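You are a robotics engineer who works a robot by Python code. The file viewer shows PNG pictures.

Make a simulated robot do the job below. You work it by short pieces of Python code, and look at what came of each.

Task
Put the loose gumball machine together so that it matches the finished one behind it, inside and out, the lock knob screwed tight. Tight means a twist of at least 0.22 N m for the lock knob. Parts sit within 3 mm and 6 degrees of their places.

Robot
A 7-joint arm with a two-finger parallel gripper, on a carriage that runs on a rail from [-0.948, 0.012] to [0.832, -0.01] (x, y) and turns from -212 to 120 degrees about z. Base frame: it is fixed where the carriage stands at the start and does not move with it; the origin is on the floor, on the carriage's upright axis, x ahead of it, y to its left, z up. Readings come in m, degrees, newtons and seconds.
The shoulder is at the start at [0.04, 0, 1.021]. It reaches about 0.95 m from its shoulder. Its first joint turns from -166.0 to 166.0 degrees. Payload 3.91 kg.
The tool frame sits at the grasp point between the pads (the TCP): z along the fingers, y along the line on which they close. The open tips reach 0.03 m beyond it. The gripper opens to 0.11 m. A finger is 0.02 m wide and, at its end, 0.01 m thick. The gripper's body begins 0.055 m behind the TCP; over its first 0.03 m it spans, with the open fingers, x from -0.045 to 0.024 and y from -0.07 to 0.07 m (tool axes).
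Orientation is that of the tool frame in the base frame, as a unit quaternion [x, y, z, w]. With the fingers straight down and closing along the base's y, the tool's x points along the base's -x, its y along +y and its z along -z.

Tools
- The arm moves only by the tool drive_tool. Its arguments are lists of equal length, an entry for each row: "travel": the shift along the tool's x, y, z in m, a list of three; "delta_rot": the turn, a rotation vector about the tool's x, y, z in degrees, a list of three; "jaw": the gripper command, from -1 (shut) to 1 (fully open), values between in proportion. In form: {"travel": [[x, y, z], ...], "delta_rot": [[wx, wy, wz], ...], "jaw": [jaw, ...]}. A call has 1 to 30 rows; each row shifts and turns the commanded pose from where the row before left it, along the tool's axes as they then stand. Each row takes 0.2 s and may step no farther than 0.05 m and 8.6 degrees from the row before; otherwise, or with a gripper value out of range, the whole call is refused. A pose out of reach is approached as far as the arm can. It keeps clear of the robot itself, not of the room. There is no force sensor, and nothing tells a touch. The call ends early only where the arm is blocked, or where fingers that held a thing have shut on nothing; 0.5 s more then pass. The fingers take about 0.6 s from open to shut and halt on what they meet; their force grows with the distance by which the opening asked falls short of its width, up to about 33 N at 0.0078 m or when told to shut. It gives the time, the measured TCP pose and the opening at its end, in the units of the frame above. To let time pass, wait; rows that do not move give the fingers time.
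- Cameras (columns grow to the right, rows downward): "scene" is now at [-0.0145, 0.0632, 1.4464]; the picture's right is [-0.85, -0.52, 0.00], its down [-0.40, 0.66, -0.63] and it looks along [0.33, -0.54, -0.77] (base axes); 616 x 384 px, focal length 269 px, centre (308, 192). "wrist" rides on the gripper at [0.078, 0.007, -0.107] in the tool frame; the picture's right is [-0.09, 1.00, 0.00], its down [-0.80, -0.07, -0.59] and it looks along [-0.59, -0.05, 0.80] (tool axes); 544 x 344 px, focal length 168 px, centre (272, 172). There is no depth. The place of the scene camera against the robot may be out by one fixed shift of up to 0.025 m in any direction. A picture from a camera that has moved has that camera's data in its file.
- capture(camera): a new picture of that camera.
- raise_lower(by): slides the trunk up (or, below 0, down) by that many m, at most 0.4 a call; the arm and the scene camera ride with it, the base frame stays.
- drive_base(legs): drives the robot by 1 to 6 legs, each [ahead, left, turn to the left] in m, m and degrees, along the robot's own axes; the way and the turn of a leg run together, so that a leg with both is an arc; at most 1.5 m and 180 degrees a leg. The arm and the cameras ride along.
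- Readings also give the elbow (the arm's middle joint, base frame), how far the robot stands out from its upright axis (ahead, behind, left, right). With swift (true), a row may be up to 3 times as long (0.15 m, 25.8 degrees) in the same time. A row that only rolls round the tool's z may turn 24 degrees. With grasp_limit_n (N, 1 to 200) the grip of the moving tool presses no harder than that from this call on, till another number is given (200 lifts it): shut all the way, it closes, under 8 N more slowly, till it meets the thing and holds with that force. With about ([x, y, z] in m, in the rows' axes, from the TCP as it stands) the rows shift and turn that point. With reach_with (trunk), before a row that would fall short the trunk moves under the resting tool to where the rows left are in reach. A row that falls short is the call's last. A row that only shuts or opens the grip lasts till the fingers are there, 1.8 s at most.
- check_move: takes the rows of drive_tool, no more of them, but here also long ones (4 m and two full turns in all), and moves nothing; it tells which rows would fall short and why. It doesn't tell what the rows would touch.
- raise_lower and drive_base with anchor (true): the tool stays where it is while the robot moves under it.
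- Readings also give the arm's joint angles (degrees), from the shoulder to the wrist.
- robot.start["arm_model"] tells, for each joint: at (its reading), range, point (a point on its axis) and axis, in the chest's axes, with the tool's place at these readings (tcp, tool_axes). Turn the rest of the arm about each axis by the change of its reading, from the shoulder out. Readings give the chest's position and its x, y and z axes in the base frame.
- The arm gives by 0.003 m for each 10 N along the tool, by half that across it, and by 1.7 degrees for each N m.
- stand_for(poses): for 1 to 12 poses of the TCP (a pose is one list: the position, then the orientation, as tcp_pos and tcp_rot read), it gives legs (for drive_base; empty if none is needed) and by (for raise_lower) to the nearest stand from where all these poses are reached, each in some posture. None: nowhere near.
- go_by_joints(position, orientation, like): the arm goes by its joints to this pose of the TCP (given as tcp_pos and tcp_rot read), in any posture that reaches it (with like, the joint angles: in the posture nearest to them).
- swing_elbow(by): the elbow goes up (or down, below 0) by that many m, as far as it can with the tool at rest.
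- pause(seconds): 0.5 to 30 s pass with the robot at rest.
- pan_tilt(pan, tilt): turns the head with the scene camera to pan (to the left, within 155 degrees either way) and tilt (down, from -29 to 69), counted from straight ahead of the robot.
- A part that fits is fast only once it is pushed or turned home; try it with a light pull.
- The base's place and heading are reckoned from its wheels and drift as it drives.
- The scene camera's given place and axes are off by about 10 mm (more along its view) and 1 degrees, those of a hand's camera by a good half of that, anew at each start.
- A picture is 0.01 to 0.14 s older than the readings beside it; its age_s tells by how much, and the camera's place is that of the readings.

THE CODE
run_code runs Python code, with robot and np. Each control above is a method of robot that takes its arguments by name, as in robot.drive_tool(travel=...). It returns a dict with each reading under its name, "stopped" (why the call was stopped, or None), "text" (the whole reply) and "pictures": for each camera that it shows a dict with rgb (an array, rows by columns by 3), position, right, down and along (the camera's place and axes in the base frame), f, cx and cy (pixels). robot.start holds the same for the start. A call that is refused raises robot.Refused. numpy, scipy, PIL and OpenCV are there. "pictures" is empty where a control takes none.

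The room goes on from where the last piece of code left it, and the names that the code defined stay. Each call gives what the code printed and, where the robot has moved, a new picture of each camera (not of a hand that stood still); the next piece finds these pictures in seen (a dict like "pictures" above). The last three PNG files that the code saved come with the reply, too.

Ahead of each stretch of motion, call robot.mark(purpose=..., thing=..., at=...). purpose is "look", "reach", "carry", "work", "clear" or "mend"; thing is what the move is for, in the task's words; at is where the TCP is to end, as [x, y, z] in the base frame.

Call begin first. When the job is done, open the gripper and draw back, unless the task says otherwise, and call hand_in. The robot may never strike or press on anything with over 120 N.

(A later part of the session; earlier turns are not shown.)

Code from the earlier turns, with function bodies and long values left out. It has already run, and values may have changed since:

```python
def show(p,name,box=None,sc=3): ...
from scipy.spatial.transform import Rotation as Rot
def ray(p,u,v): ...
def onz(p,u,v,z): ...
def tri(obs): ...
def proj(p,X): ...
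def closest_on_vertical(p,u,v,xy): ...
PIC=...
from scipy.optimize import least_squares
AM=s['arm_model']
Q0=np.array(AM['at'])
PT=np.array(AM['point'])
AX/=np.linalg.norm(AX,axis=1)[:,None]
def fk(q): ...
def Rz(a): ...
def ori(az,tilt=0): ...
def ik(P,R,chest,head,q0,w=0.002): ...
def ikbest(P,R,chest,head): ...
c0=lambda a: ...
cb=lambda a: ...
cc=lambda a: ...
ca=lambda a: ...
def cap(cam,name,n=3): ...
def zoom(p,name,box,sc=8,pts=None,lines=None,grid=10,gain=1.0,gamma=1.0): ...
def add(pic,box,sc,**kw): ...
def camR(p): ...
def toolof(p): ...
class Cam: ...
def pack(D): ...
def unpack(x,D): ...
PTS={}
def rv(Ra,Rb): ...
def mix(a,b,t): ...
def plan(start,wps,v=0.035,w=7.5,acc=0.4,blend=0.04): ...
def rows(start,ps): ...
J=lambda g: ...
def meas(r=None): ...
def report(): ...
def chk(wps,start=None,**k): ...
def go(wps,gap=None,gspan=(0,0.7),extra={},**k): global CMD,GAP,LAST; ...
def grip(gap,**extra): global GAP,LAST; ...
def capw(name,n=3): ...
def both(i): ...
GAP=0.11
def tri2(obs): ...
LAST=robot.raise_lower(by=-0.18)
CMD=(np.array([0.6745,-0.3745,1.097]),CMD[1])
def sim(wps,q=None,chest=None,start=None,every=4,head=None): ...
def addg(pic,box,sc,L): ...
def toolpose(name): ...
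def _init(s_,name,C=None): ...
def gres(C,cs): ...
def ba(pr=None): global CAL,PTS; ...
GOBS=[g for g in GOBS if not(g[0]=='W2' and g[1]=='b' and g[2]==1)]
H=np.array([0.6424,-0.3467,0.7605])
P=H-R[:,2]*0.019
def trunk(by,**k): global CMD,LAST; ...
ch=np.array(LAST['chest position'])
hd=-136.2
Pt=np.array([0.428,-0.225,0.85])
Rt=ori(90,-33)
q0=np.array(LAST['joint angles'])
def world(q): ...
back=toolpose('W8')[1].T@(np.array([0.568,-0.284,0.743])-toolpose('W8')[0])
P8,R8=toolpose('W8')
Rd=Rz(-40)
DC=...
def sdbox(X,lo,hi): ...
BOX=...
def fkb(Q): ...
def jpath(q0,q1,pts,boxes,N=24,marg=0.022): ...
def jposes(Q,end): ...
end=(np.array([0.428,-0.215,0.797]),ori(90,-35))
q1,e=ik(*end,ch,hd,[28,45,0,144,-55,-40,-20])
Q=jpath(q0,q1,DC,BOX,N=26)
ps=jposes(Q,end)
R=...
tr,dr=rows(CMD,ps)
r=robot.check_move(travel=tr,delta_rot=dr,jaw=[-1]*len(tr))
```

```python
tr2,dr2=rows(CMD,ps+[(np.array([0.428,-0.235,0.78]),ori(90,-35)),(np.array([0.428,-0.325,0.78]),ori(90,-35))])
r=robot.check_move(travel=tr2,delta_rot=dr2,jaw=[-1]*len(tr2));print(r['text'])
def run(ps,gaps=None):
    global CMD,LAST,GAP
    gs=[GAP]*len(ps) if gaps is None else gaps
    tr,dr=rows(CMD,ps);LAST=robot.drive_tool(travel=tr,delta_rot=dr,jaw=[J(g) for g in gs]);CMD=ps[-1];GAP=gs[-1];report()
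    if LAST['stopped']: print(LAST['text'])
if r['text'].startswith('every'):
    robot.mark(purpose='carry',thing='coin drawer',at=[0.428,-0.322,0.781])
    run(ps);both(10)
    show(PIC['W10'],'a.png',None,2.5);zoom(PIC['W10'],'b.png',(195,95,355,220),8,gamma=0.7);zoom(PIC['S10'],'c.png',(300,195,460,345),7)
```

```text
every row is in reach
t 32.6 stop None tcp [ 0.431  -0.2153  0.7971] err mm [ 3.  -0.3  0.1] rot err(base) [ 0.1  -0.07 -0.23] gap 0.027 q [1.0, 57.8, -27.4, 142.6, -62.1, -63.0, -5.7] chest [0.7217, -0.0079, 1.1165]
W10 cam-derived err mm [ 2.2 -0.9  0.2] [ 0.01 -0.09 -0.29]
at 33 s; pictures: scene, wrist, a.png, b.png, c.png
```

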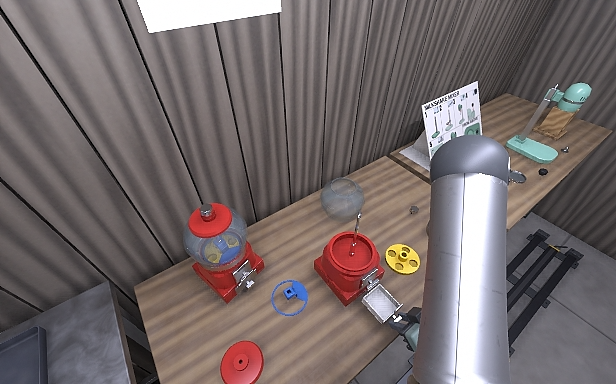

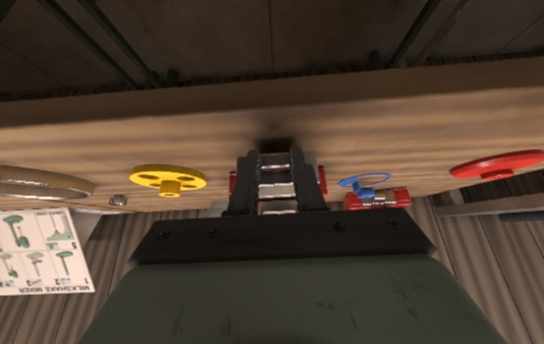

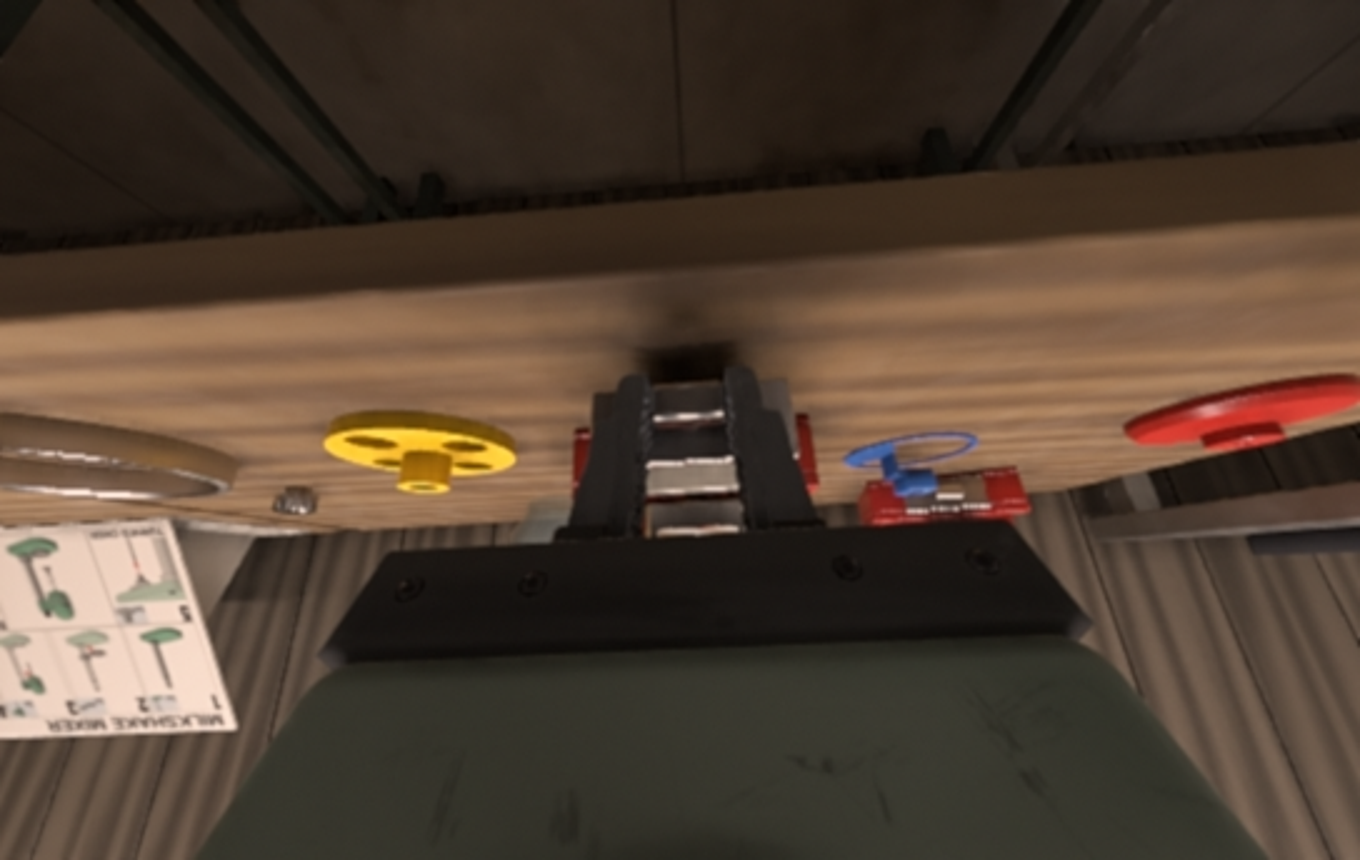

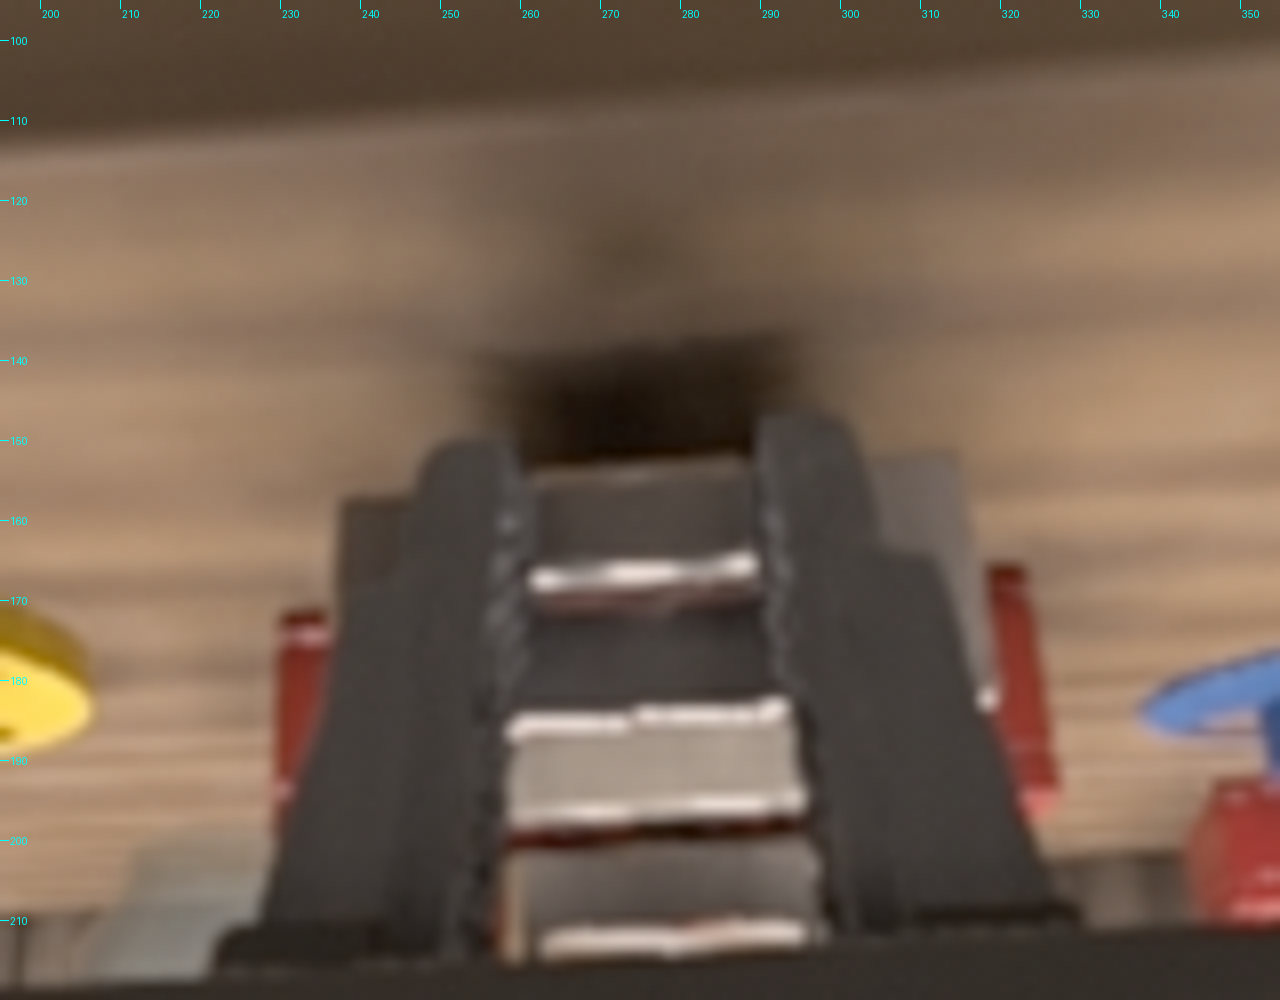

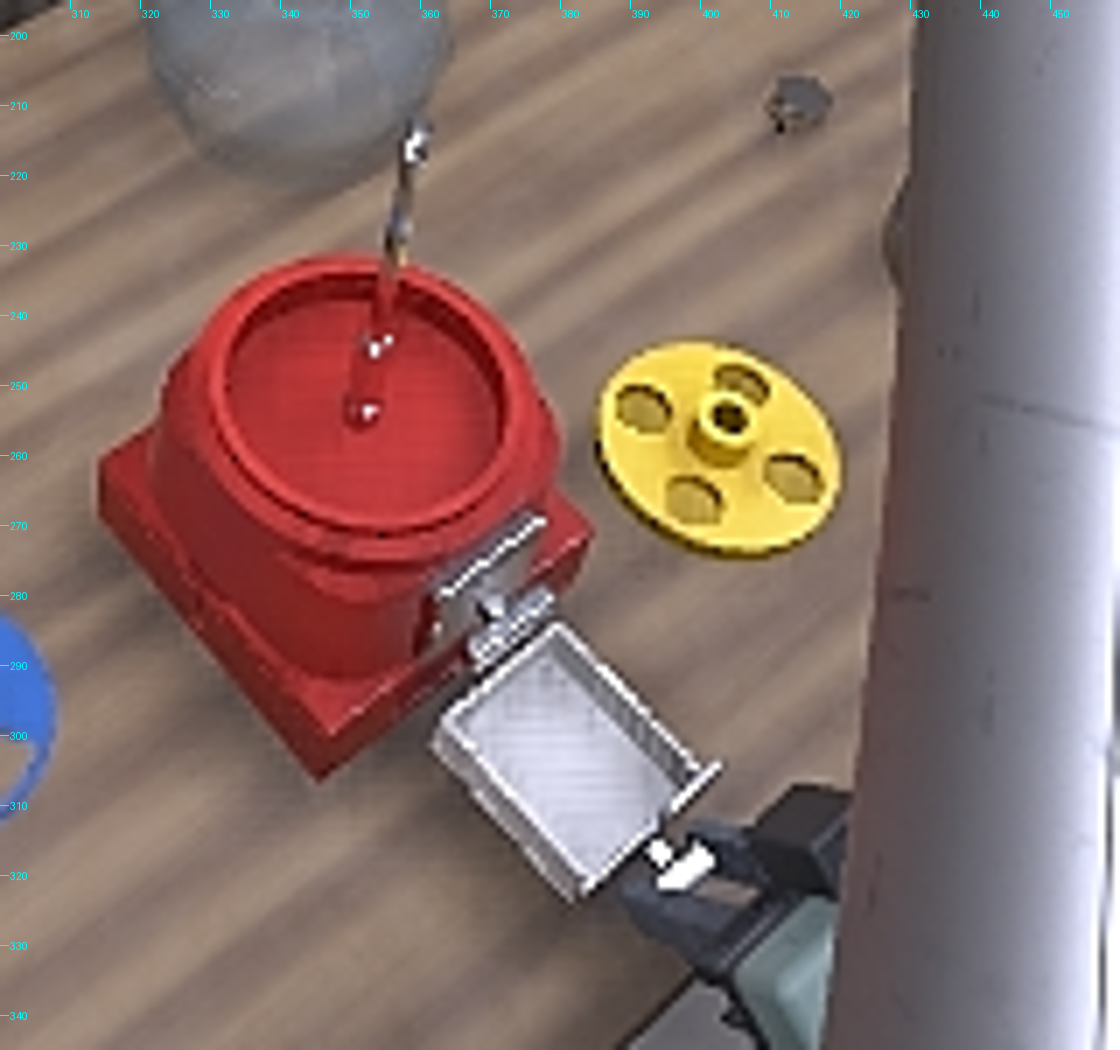

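```python
add('W10',(195,95),8,c1b=(281,613),c2b=(1024,566),c2t=(1060,793),c1t=(272,836))
add('S10',(300,195),7,c2b=(319,783),c2t=(328,737),c1t=(594,529),c3t=(98,462),c3b=(97,510),wheelhub=(729,418),knobtop=(803,95),crank=(512,628))
add('W7',(205,110),8,dbr=(410,697),dbl=(785,673),pb_l=(879,330))
zoom(PIC['W10'],'a.png',(100,150,220,215),10,gamma=0.8);zoom(PIC['W10'],'b.png',(325,160,425,220),12,gamma=0.8)
zoom(PIC['W0'],'c.png',(50,60,130,140),12,gamma=0.7)
```

```text
at 33 s; pictures: a.png, b.png, c.png
```

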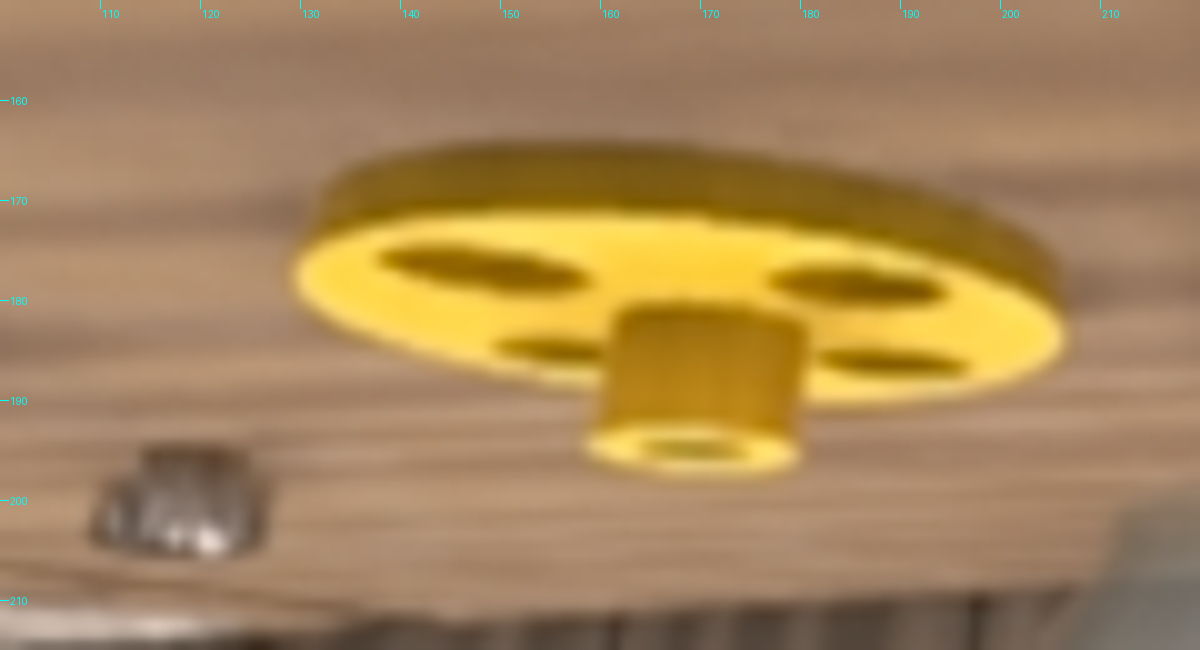

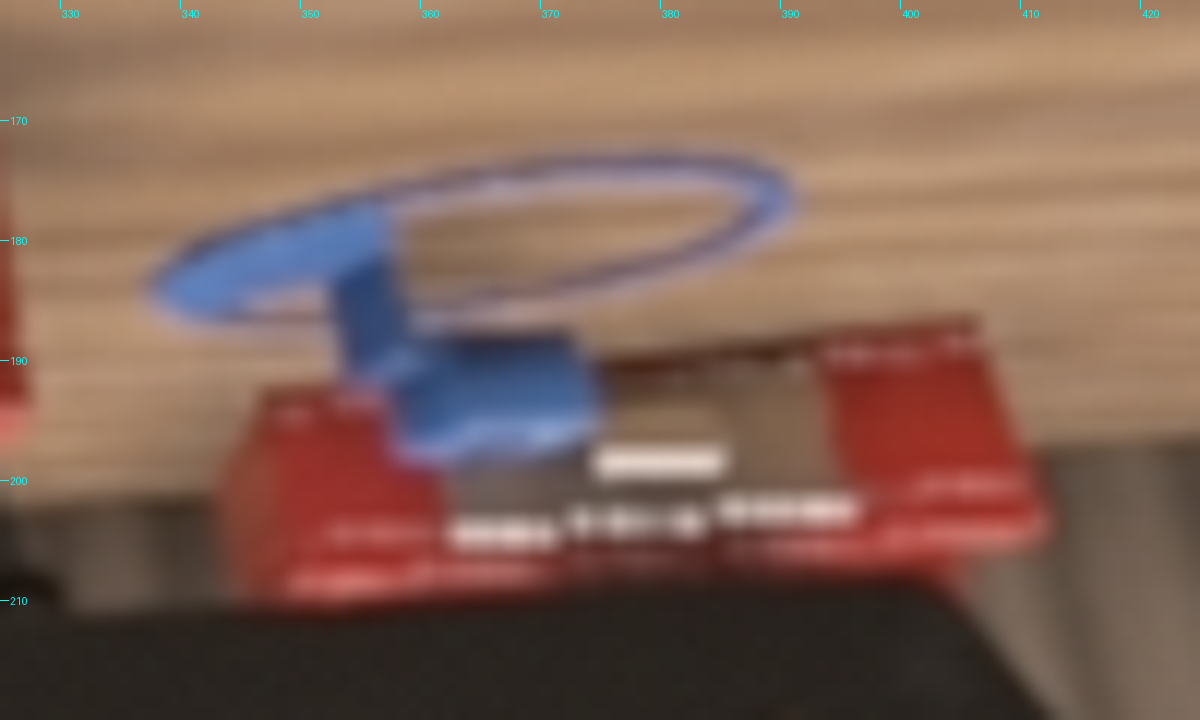

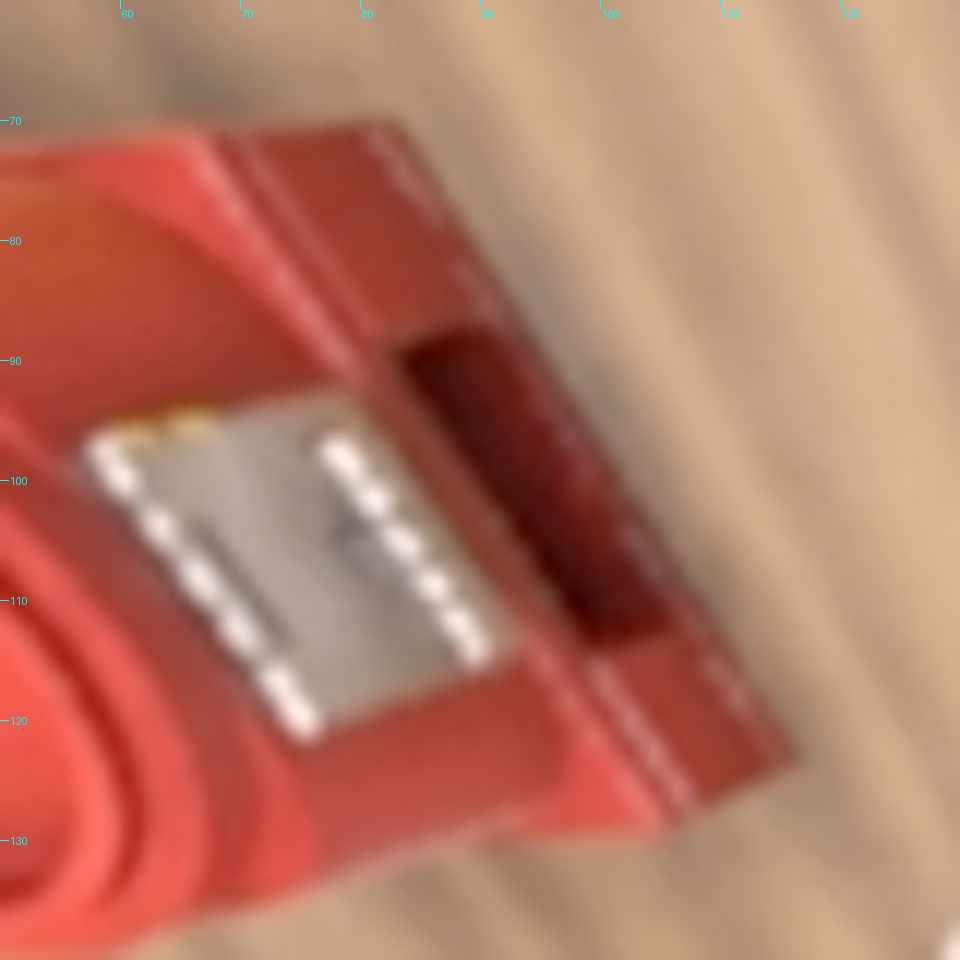

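```python
add('W10',(100,150),10,wheelhub=(694,449),knobtop=(178,545),pk1=(485,269),pk2=(857,286),pk3=(893,363))
add('S10',(300,195),7,pk1=(794,478),pk2=(693,499),pk3=(644,408))
add('S2',(255,175),6,pk1=(1002,429),pk2=(909,448),pk3=(861,368))
add('W2',(175,0),7,pk1=(117,957),pk2=(199,911),pk3=(264,997))
add('W10',(325,160),12,f1b=(260,385),f2b=(978,316))
ba(['W','S','g','nW10','nW7','c1b','c2b','c3b','c1t','c2t','c3t','dbl','dbr','pl_l','pl_r','pb_l','pb_r','handle','wheelhub','pk1','pk2','pk3','crank'])
def onplane(n,box,sc,xy,p0,nrm):
    o,d=Cam(n).ray(box[0]+xy[0]/sc,box[1]+xy[1]/sc);return o+d*((np.array(p0)-o)@nrm)/(d@np.array(nrm))
fy=(PTS['c1b']+PTS['c2b'])/2
print('slot',[onplane('W0',(50,60),12,a,fy,[0,1,0]) for a in[(393,350),(492,322),(675,628),(590,652),(400,117),(805,760)]])
print('slot S1',[onplane('S1',(190,135),6,a,fy,[0,1,0]) for a in[(502,640),(653,617),(653,645),(506,668),(742,640),(423,690)]])
print('side lines',[onplane('W6',(320,40),7,a,PTS['c2b'],[1,-0.015,0]) for a in[(430,690),(435,711),(477,846),(485,893)]])
print('front lines',[onplane('W10',(195,95),8,a,fy,[0,1,0]) for a in[(300,611),(300,634),(1040,747),(1040,795)]])
ax=Rz(-40)@[1,0,0];bc=(PTS['dbl']+PTS['dbr'])/2
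print('tray front top',[onplane('W6',(225,110),10,a,PTS['pl_l']-ax*0.003,ax) for a in[(245,448),(748,412)]])
print('tray floor back',[onplane('W6',(225,110),10,a,bc+ax*.001,ax) for a in[(330,495),(700,472)]],[onplane('W5',(225,0),6,a,bc+ax*.001,ax) for a in[(214,829),(398,818)]])
P7,R7=Cam('W7').P,Cam('W7').T;c=Cam('W10')
for n in['dbl','dbr','pb_l','pb_r','pl_l','handle']:
    x=R7.T@(PTS[n]-P7);X=c.P+c.T@x;print(n,x,X,(c.proj(X)-[195,95])*8,(Cam('S10').proj(X)-[300,195])*7)
print(c.P,c.T@rv(ori(90,-35),c.T))
```

```text
W [-0.0037 -0.0016 -0.0008  0.0072  0.0043 -0.0071 -0.0027  0.0003 -0.027  -0.5004] [0.0002 0.0011 0.0011 0.0023 0.0019 0.0017 0.0025 0.0012 0.2771 0.3862]
S [ 0.0201 -0.0001  0.0113  0.0041  0.0065  0.0049  0.0018 -0.0013 -0.1858 -0.2373] [0.0019 0.0066 0.0075 0.0025 0.0025 0.0021 0.0033 0.0035 0.4761 0.4715]
g [-0.0005 -0.0045  0.0034 -0.0041  0.0034  0.0063  0.0006] [0.0002 0.0018 0.0011 0.0014 0.0003 0.0006 0.0003]
nW10 [ 0.      0.0001  0.0002  0.0003 -0.0007 -0.0002] [0.0004 0.0004 0.0004 0.0011 0.0012 0.0011]
nW7 [ 0.0001 -0.0002 -0.0001 -0.      0.0001  0.0002] [0.0004 0.0003 0.0003 0.0012 0.0012 0.0012]
c1b [ 0.3515 -0.3462  0.745 ] [0.0007 0.0013 0.0014]
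c1t [ 0.3508 -0.3462  0.7914] [0.0007 0.001  0.0013]
c2b [ 0.5042 -0.3486  0.7441] [0.0005 0.0005 0.0012]
c2t [ 0.5043 -0.3485  0.7915] [0.0005 0.0005 0.0012]
c3t [ 0.5007 -0.5033  0.79  ] [0.0009 0.0006 0.0014]
dbl [ 0.5452 -0.3092  0.7685] [0.0006 0.0005 0.0012]
dbr [ 0.5888 -0.2567  0.7683] [0.0006 0.0006 0.0012]
handle [ 0.641  -0.3453  0.7647] [0.0005 0.0005 0.0013]
wheelhub [ 0.2487 -0.351   0.7773] [0.0009 0.001  0.0013]
c3b [ 0.5011 -0.503   0.7427] [0.0011 0.0006 0.0015]
crank [ 0.4263 -0.329   0.8199] [0.0014 0.0007 0.0025]
pb_l [ 0.6023 -0.3655  0.7425] [0.0013 0.0008 0.0015]
pb_r [ 0.6541 -0.3038  0.7424] [0.0012 0.0015 0.002 ]
pl_l [ 0.6016 -0.3645  0.7748] [0.0009 0.0007 0.002 ]
pl_r [ 0.6541 -0.3048  0.7777] [0.0013 0.0017 0.0033]
pk1 [ 0.2349 -0.3172  0.7553] [0.0011 0.0011 0.0013]
pk2 [ 0.2811 -0.338   0.7549] [0.001  0.0011 0.0014]
pk3 [ 0.2616 -0.384   0.7553] [0.0011 0.0012 0.0014]
rms 0.27591470966966397 [(('S0', 'tab3'), array([ 1.7, -0.6])), (('W3', 'c3t'), array([-0.9, -1.2]))]
slot [array([ 0.394 , -0.3474,  0.7788]), array([ 0.3926, -0.3474,  0.7515]), array([ 0.4644, -0.3474,  0.7555]), array([ 0.4629, -0.3474,  0.7808]), array([ 0.3507, -0.3474,  0.7418]), array([ 0.5043, -0.3474,  0.7433])]
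slot S1 [array([ 0.4637, -0.3474,  0.7798]), array([ 0.3935, -0.3474,  0.7787]), array([ 0.3941, -0.3474,  0.753 ]), array([ 0.4643, -0.3474,  0.7539]), array([ 0.3507, -0.3474,  0.744 ]), array([ 0.5043, -0.3474,  0.7459])]
side lines [array([ 0.503 , -0.4299,  0.7466]), array([ 0.503 , -0.4296,  0.7515]), array([ 0.503 , -0.4294,  0.7819]), array([ 0.503 , -0.4283,  0.7915])]
front lines [array([ 0.3548, -0.3474,  0.7445]), array([ 0.3549, -0.3474,  0.7495]), array([ 0.5015, -0.3474,  0.7827]), array([ 0.5001, -0.3474,  0.792 ])]
tray front top [array([ 0.646 , -0.3069,  0.7745]), array([ 0.6055, -0.3552,  0.7741])]
tray floor back [array([ 0.5881, -0.2594,  0.746 ]), array([ 0.5469, -0.3085,  0.7462])] [array([ 0.5887, -0.2587,  0.7451]), array([ 0.5472, -0.3082,  0.7461])]
dbl [-0.0883  0.0345  0.0659] [ 0.4647 -0.3259  0.794 ] [866.6539 794.3771] [441.1466 717.5342]
dbr [-0.0886 -0.0337  0.0664] [ 0.3964 -0.326   0.7936] [484.7788 815.1146] [556.8307 621.6709]
pb_l [-0.0071  0.0408  0.0442] [ 0.4713 -0.2469  0.7651] [961.0002 448.8599] [563.5625 919.5038]
pb_r [-0.0072 -0.0398  0.0446] [ 0.3908 -0.2468  0.7648] [340.7498 491.0009] [699.1689 794.342 ]
pl_l [-0.0257  0.0404  0.0178] [ 0.4709 -0.2469  0.7975] [992.4746 692.4163] [580.474  887.8397]
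handle [-0.0052  0.0003  0.0167] [ 0.4309 -0.2294  0.7866] [649.0248 580.1036] [680.3699 871.2475]
[ 0.4306 -0.2155  0.7973] [ 0.016  -0.0622 -0.262 ]
at 33 s; pictures: none, as the robot has not moved
```

```python
CMD=(c.P.copy(),c.T.copy())
def dl(y,z=0.7823): return (np.array([0.4277+(y+0.3474)*0.0192,y,z]),ori(88.9,-35))
robot.mark(purpose='carry',thing='coin drawer',at=dl(-0.313)[0].tolist())
go([dl(-0.2325)],v=0.01);both(11)
c=Cam('W11');print(c.P)
zoom(PIC['W11'],'a.png',(195,95,355,220),8,gamma=0.7,pts=[c.proj(PTS[n]) for n in['c1b','c2b','c1t','c2t']]);zoom(PIC['S11'],'b.png',(330,250,420,340),12)
```

```text
3 rows t 33.7 stop None tcp [ 0.43   -0.2327  0.7817] err mm [ 0.1 -0.2 -0.6] rot err(base) [-0.33  0.17  0.28] gap 0.027 q [-0.6, 60.3, -25.4, 140.7, -57.9, -63.4, -5.5] chest [0.7219, -0.0082, 1.1182]
W11 cam-derived err mm [ 0.8 -0.7 -1. ] [-0.34  0.07  0.31]
[ 0.4302 -0.2328  0.7818]
at 34 s; pictures: scene, wrist, a.png, b.png
```

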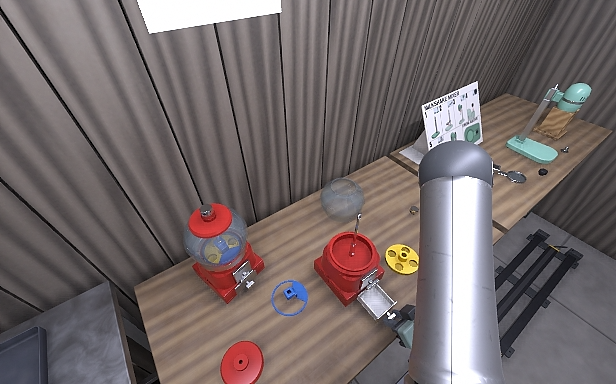

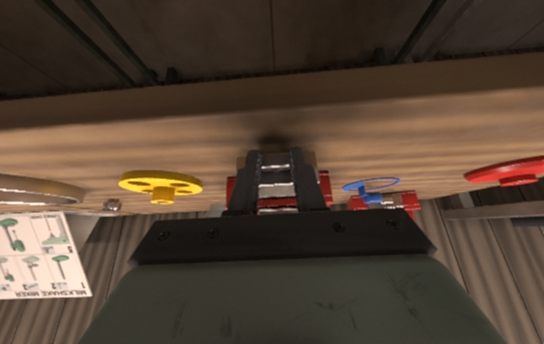

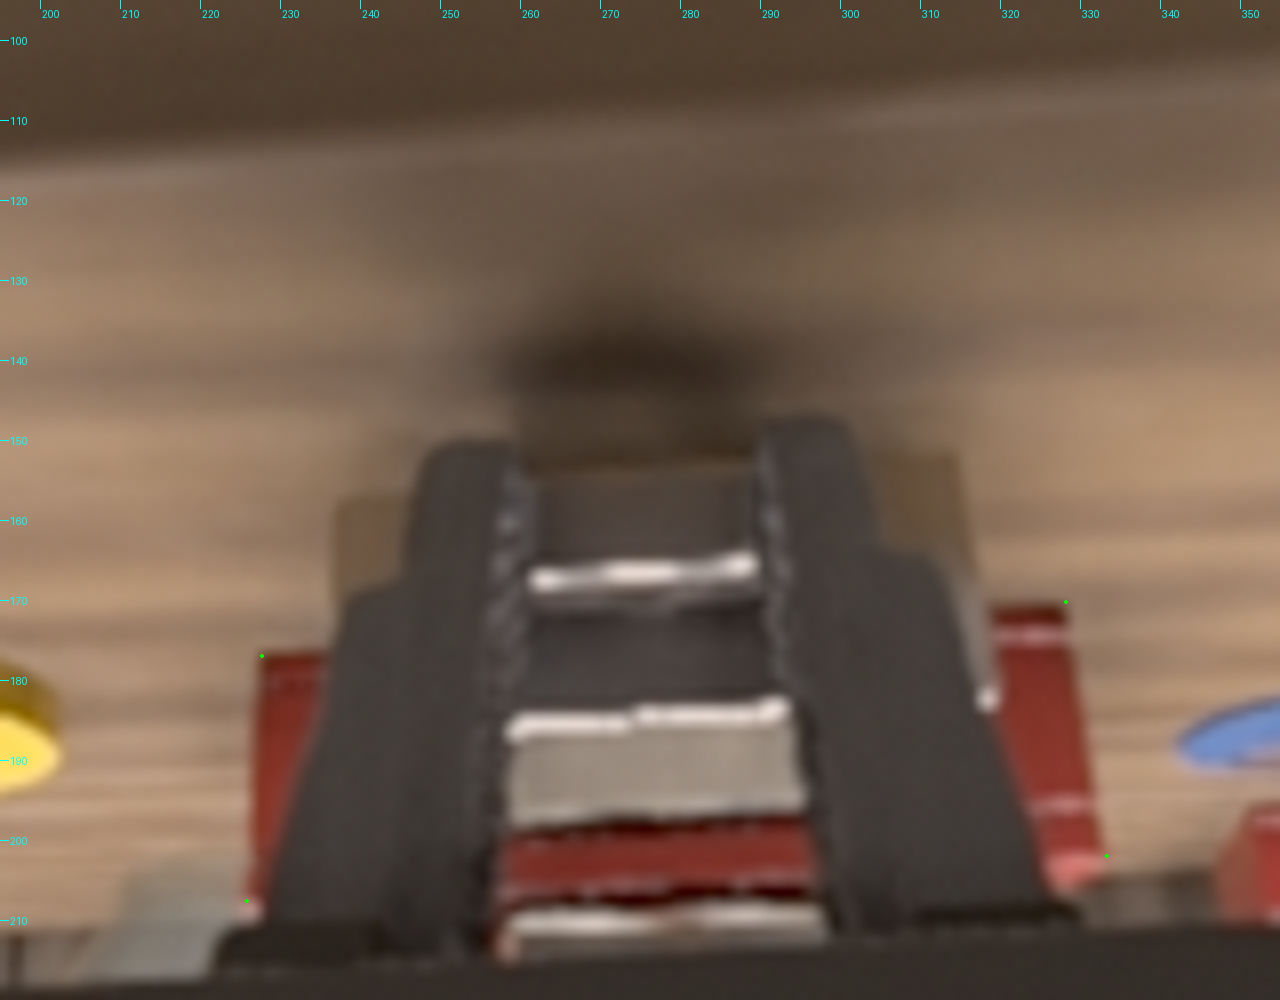

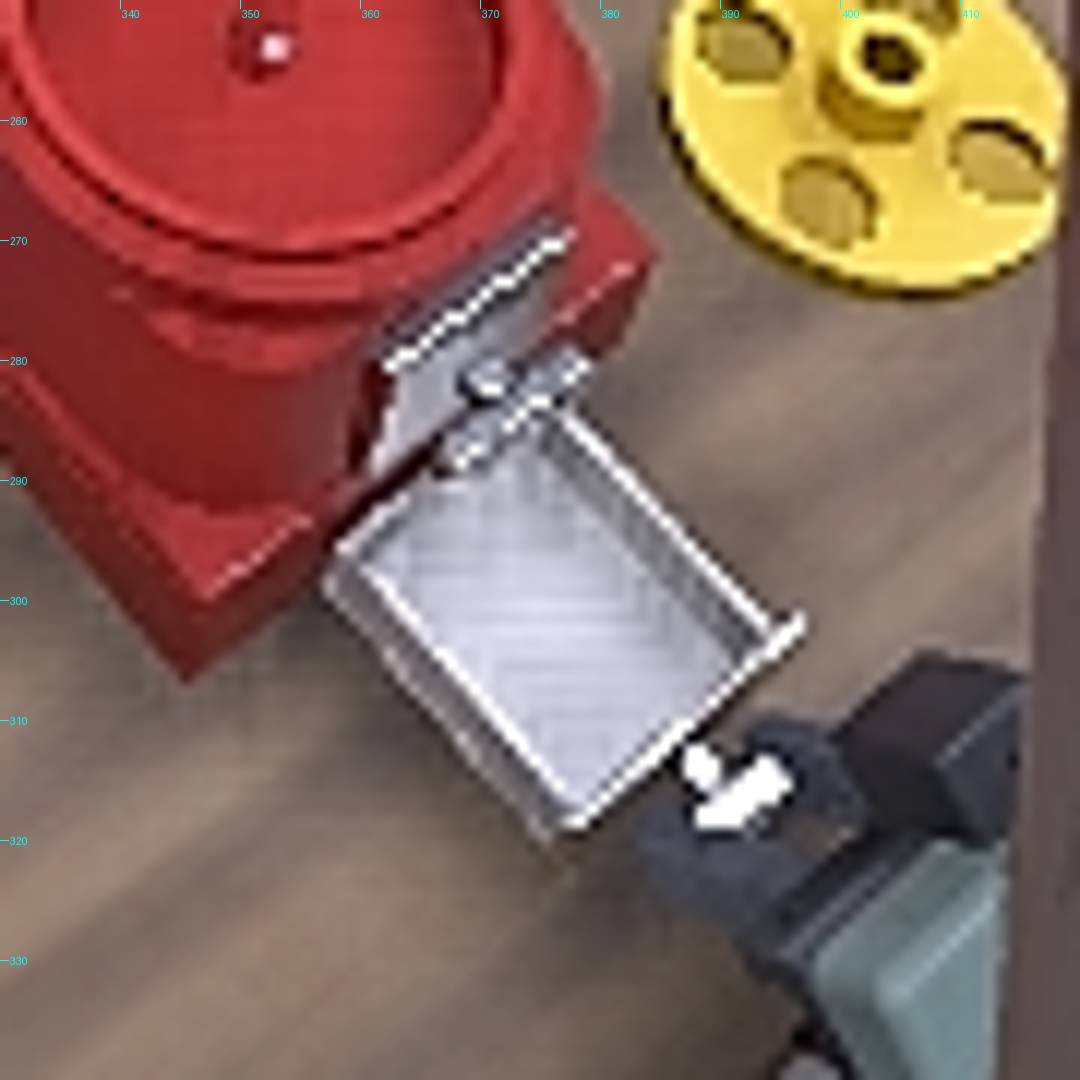

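```python
robot.mark(purpose='work',thing='coin drawer',at=dl(-0.313)[0].tolist())
go([dl(-0.2425)],v=0.005);both(12)
c=Cam('W12');print(c.P)
zoom(PIC['W12'],'a.png',(195,95,355,220),8,gamma=0.7,pts=[c.proj(PTS[n]) for n in['c1b','c2b','c1t','c2t']]);zoom(PIC['S12'],'b.png',(330,250,420,340),12)
```

```text
3 rows t 34.5 stop None tcp [ 0.4288 -0.2356  0.7812] err mm [-0.9  6.9 -1.1] rot err(base) [0.36 0.08 0.56] gap 0.027 q [-1.3, 59.7, -25.1, 140.3, -58.2, -61.9, -4.4] chest [0.7234, -0.0068, 1.1184]
W12 cam-derived err mm [-1.5  5.8 -0.5] [0.32 0.01 0.59]
[ 0.4285 -0.2361  0.7815]
at 35 s; pictures: scene, wrist, a.png, b.png
```

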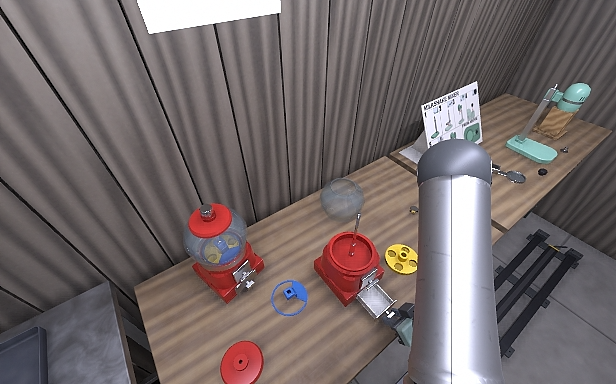

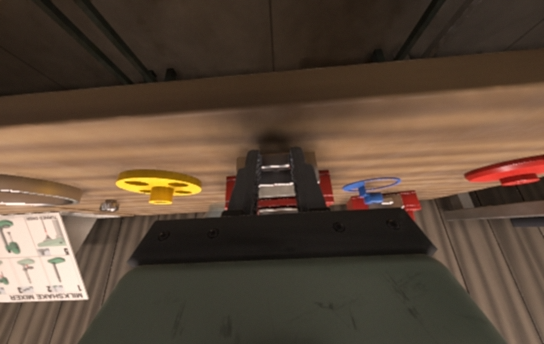

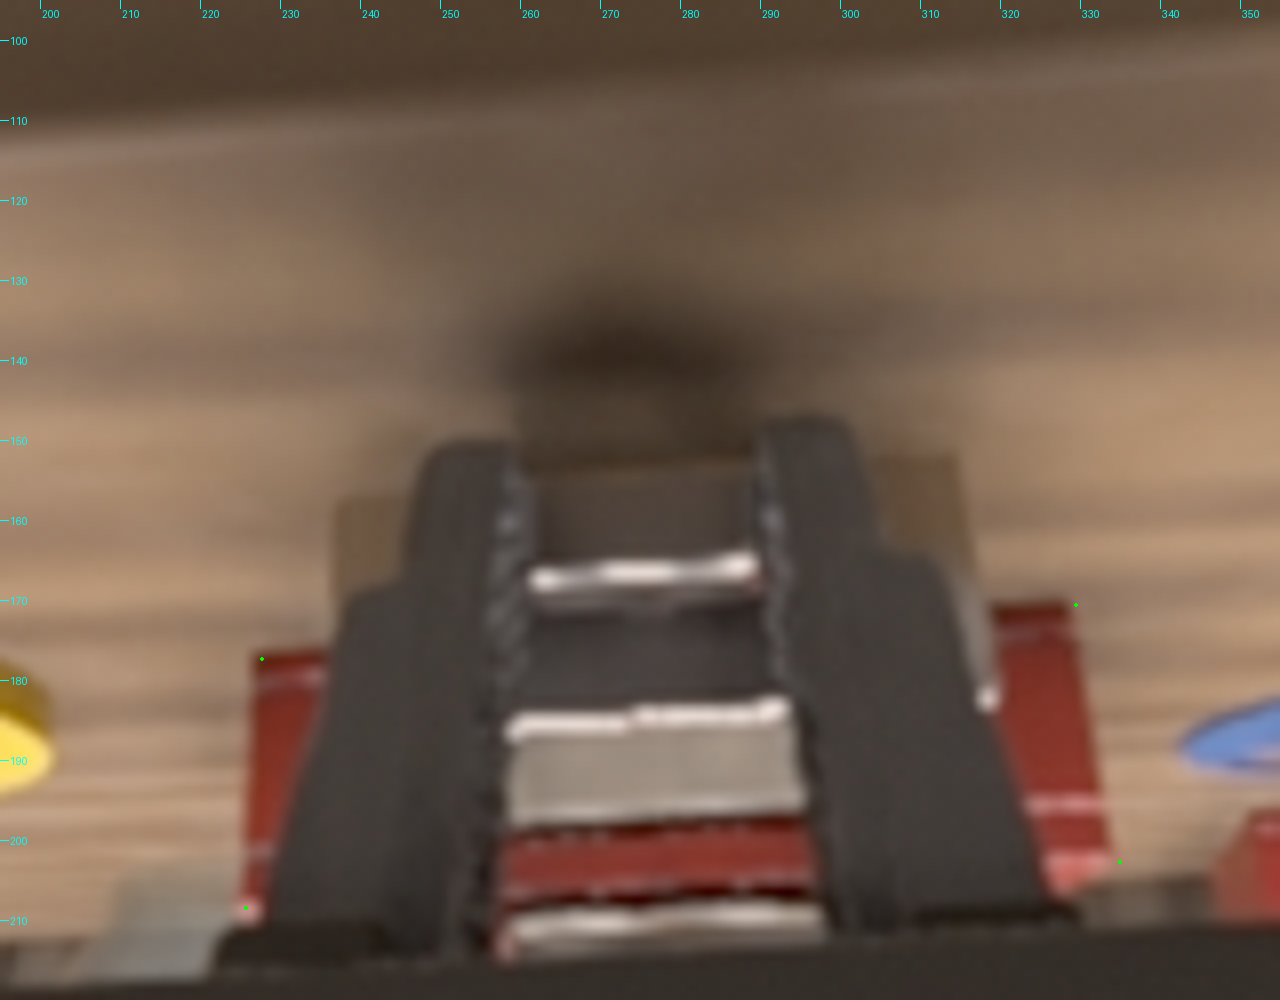

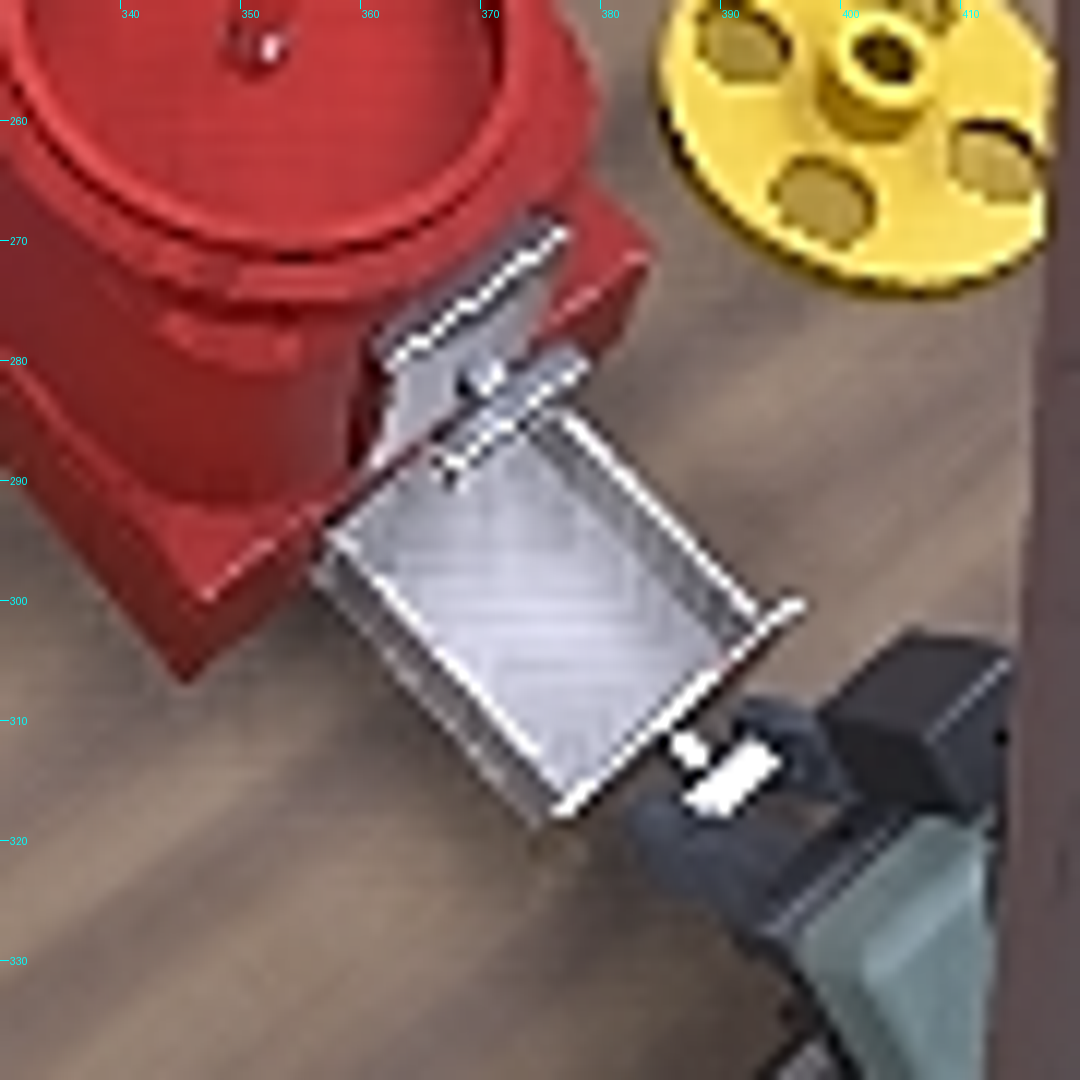

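```python
def dl(y,z=0.7855,dx=-0.0013): return (np.array([0.4277+dx+(y+0.3474)*0.0192,y,z]),ori(88.7,-33))
robot.mark(purpose='mend',thing='coin drawer',at=dl(-0.2395)[0].tolist())
go([((np.array([0.4297,-0.2335,0.7825])),ori(88.9,-35),None,0.001),(*dl(-0.2335),None,0.001),(*dl(-0.2395),0.003)],v=0.006);both(13)
c=Cam('W13');print(c.P)
zoom(PIC['W13'],'a.png',(195,95,355,220),8,gamma=0.7,pts=[c.proj(PTS[n]) for n in['c1b','c2b','c1t','c2t']]);zoom(PIC['S13'],'b.png',(330,250,420,340),12)
```

```text
5 rows t 35.8 stop None tcp [ 0.4279 -0.2391  0.7844] err mm [-0.6  0.4 -1.1] rot err(base) [-0.2   0.01  0.2 ] gap 0.027 q [-2.3, 58.5, -25.2, 140.5, -57.5, -59.6, -3.0] chest [0.7224, -0.0095, 1.1182]
W13 cam-derived err mm [-0.4  0.5 -0.7] [-0.1   0.13 -0.01]
[ 0.4281 -0.2392  0.7849]
at 36 s; pictures: scene, wrist, a.png, b.png
```

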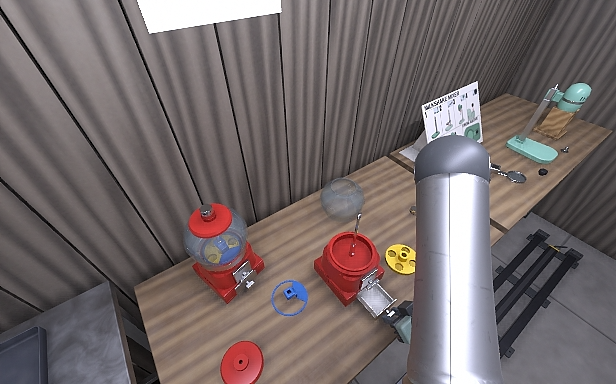

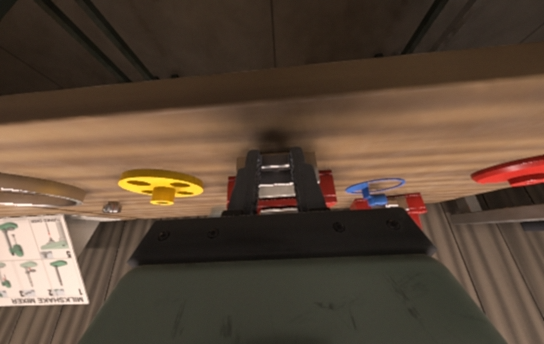

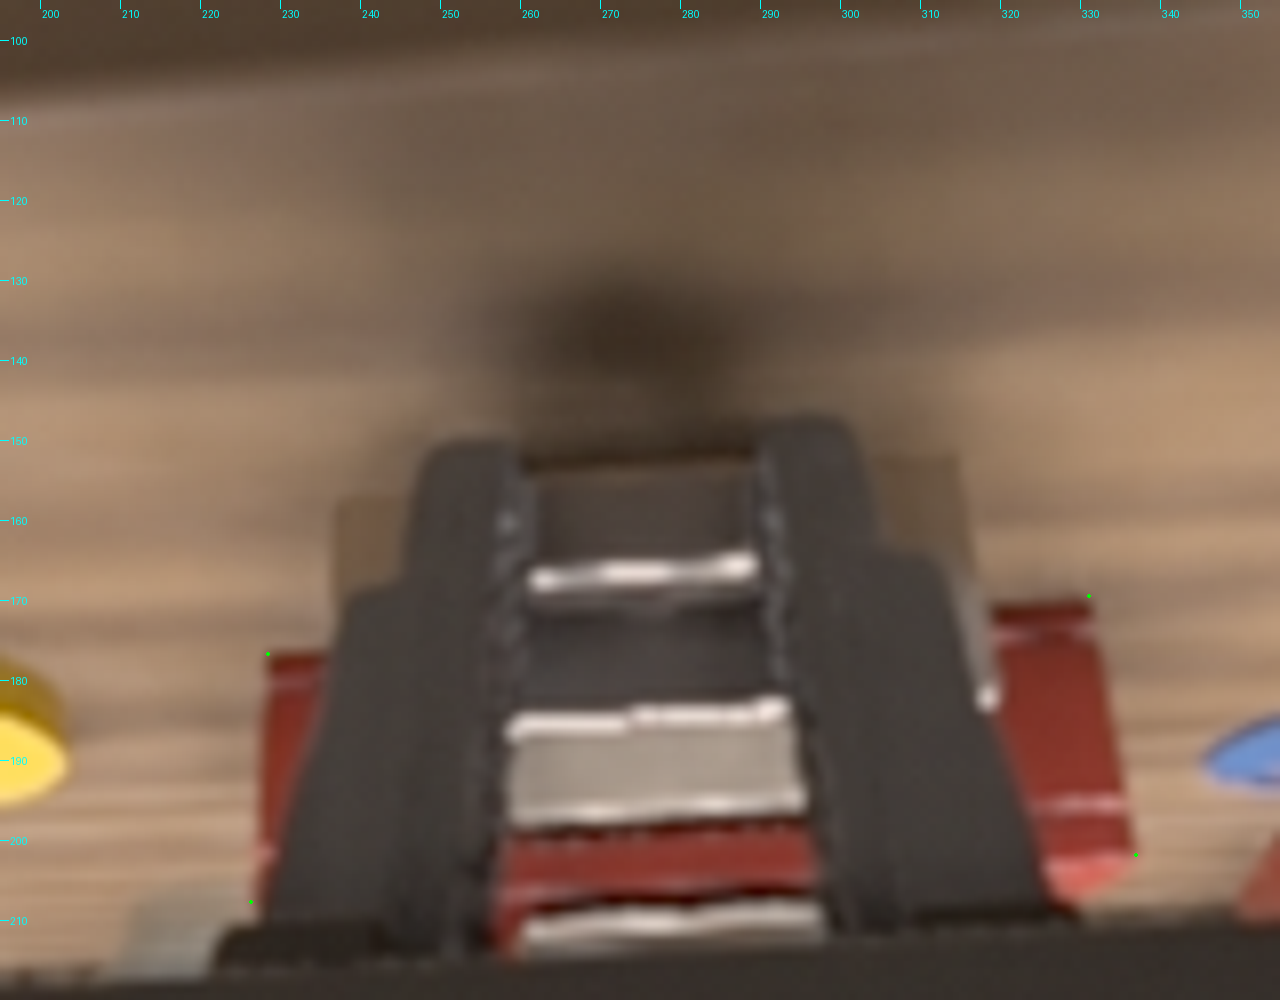

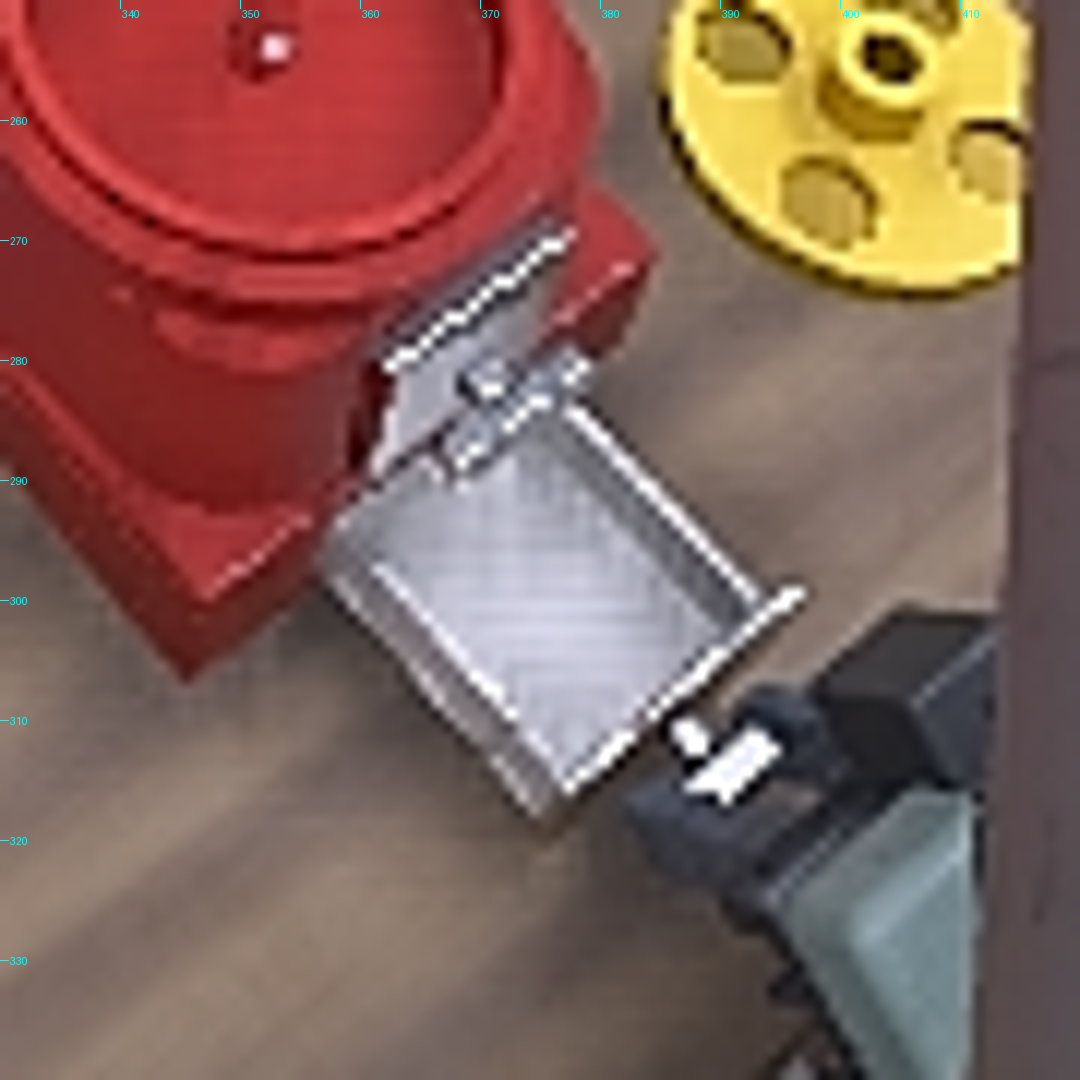

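```python
robot.mark(purpose='work',thing='coin drawer',at=dl(-0.313)[0].tolist())
go([dl(-0.3075,0.7847,-0.0009)],v=0.009);both(14)
c=Cam('W14');print(c.P)
zoom(PIC['W14'],'a.png',(185,95,375,220),7,gamma=0.7,pts=[c.proj(PTS[n]) for n in['c1b','c2b','c1t','c2t']]);zoom(PIC['S14'],'b.png',(330,250,420,340),12)
```

```text
9 rows t 38.0 stop None tcp [ 0.4273 -0.3066  0.7842] err mm [-0.3  0.9 -0.5] rot err(base) [-0.2   0.01  0.2 ] gap 0.027 q [-8.8, 56.1, -20.8, 136.1, -52.9, -52.9, 4.2] chest [0.7224, -0.0095, 1.1178]
W14 cam-derived err mm [-0.7  0.5 -1.7] [-0.09  0.08  0.05]
[ 0.4272 -0.307   0.784 ]
at 38 s; pictures: scene, wrist, a.png, b.png
```

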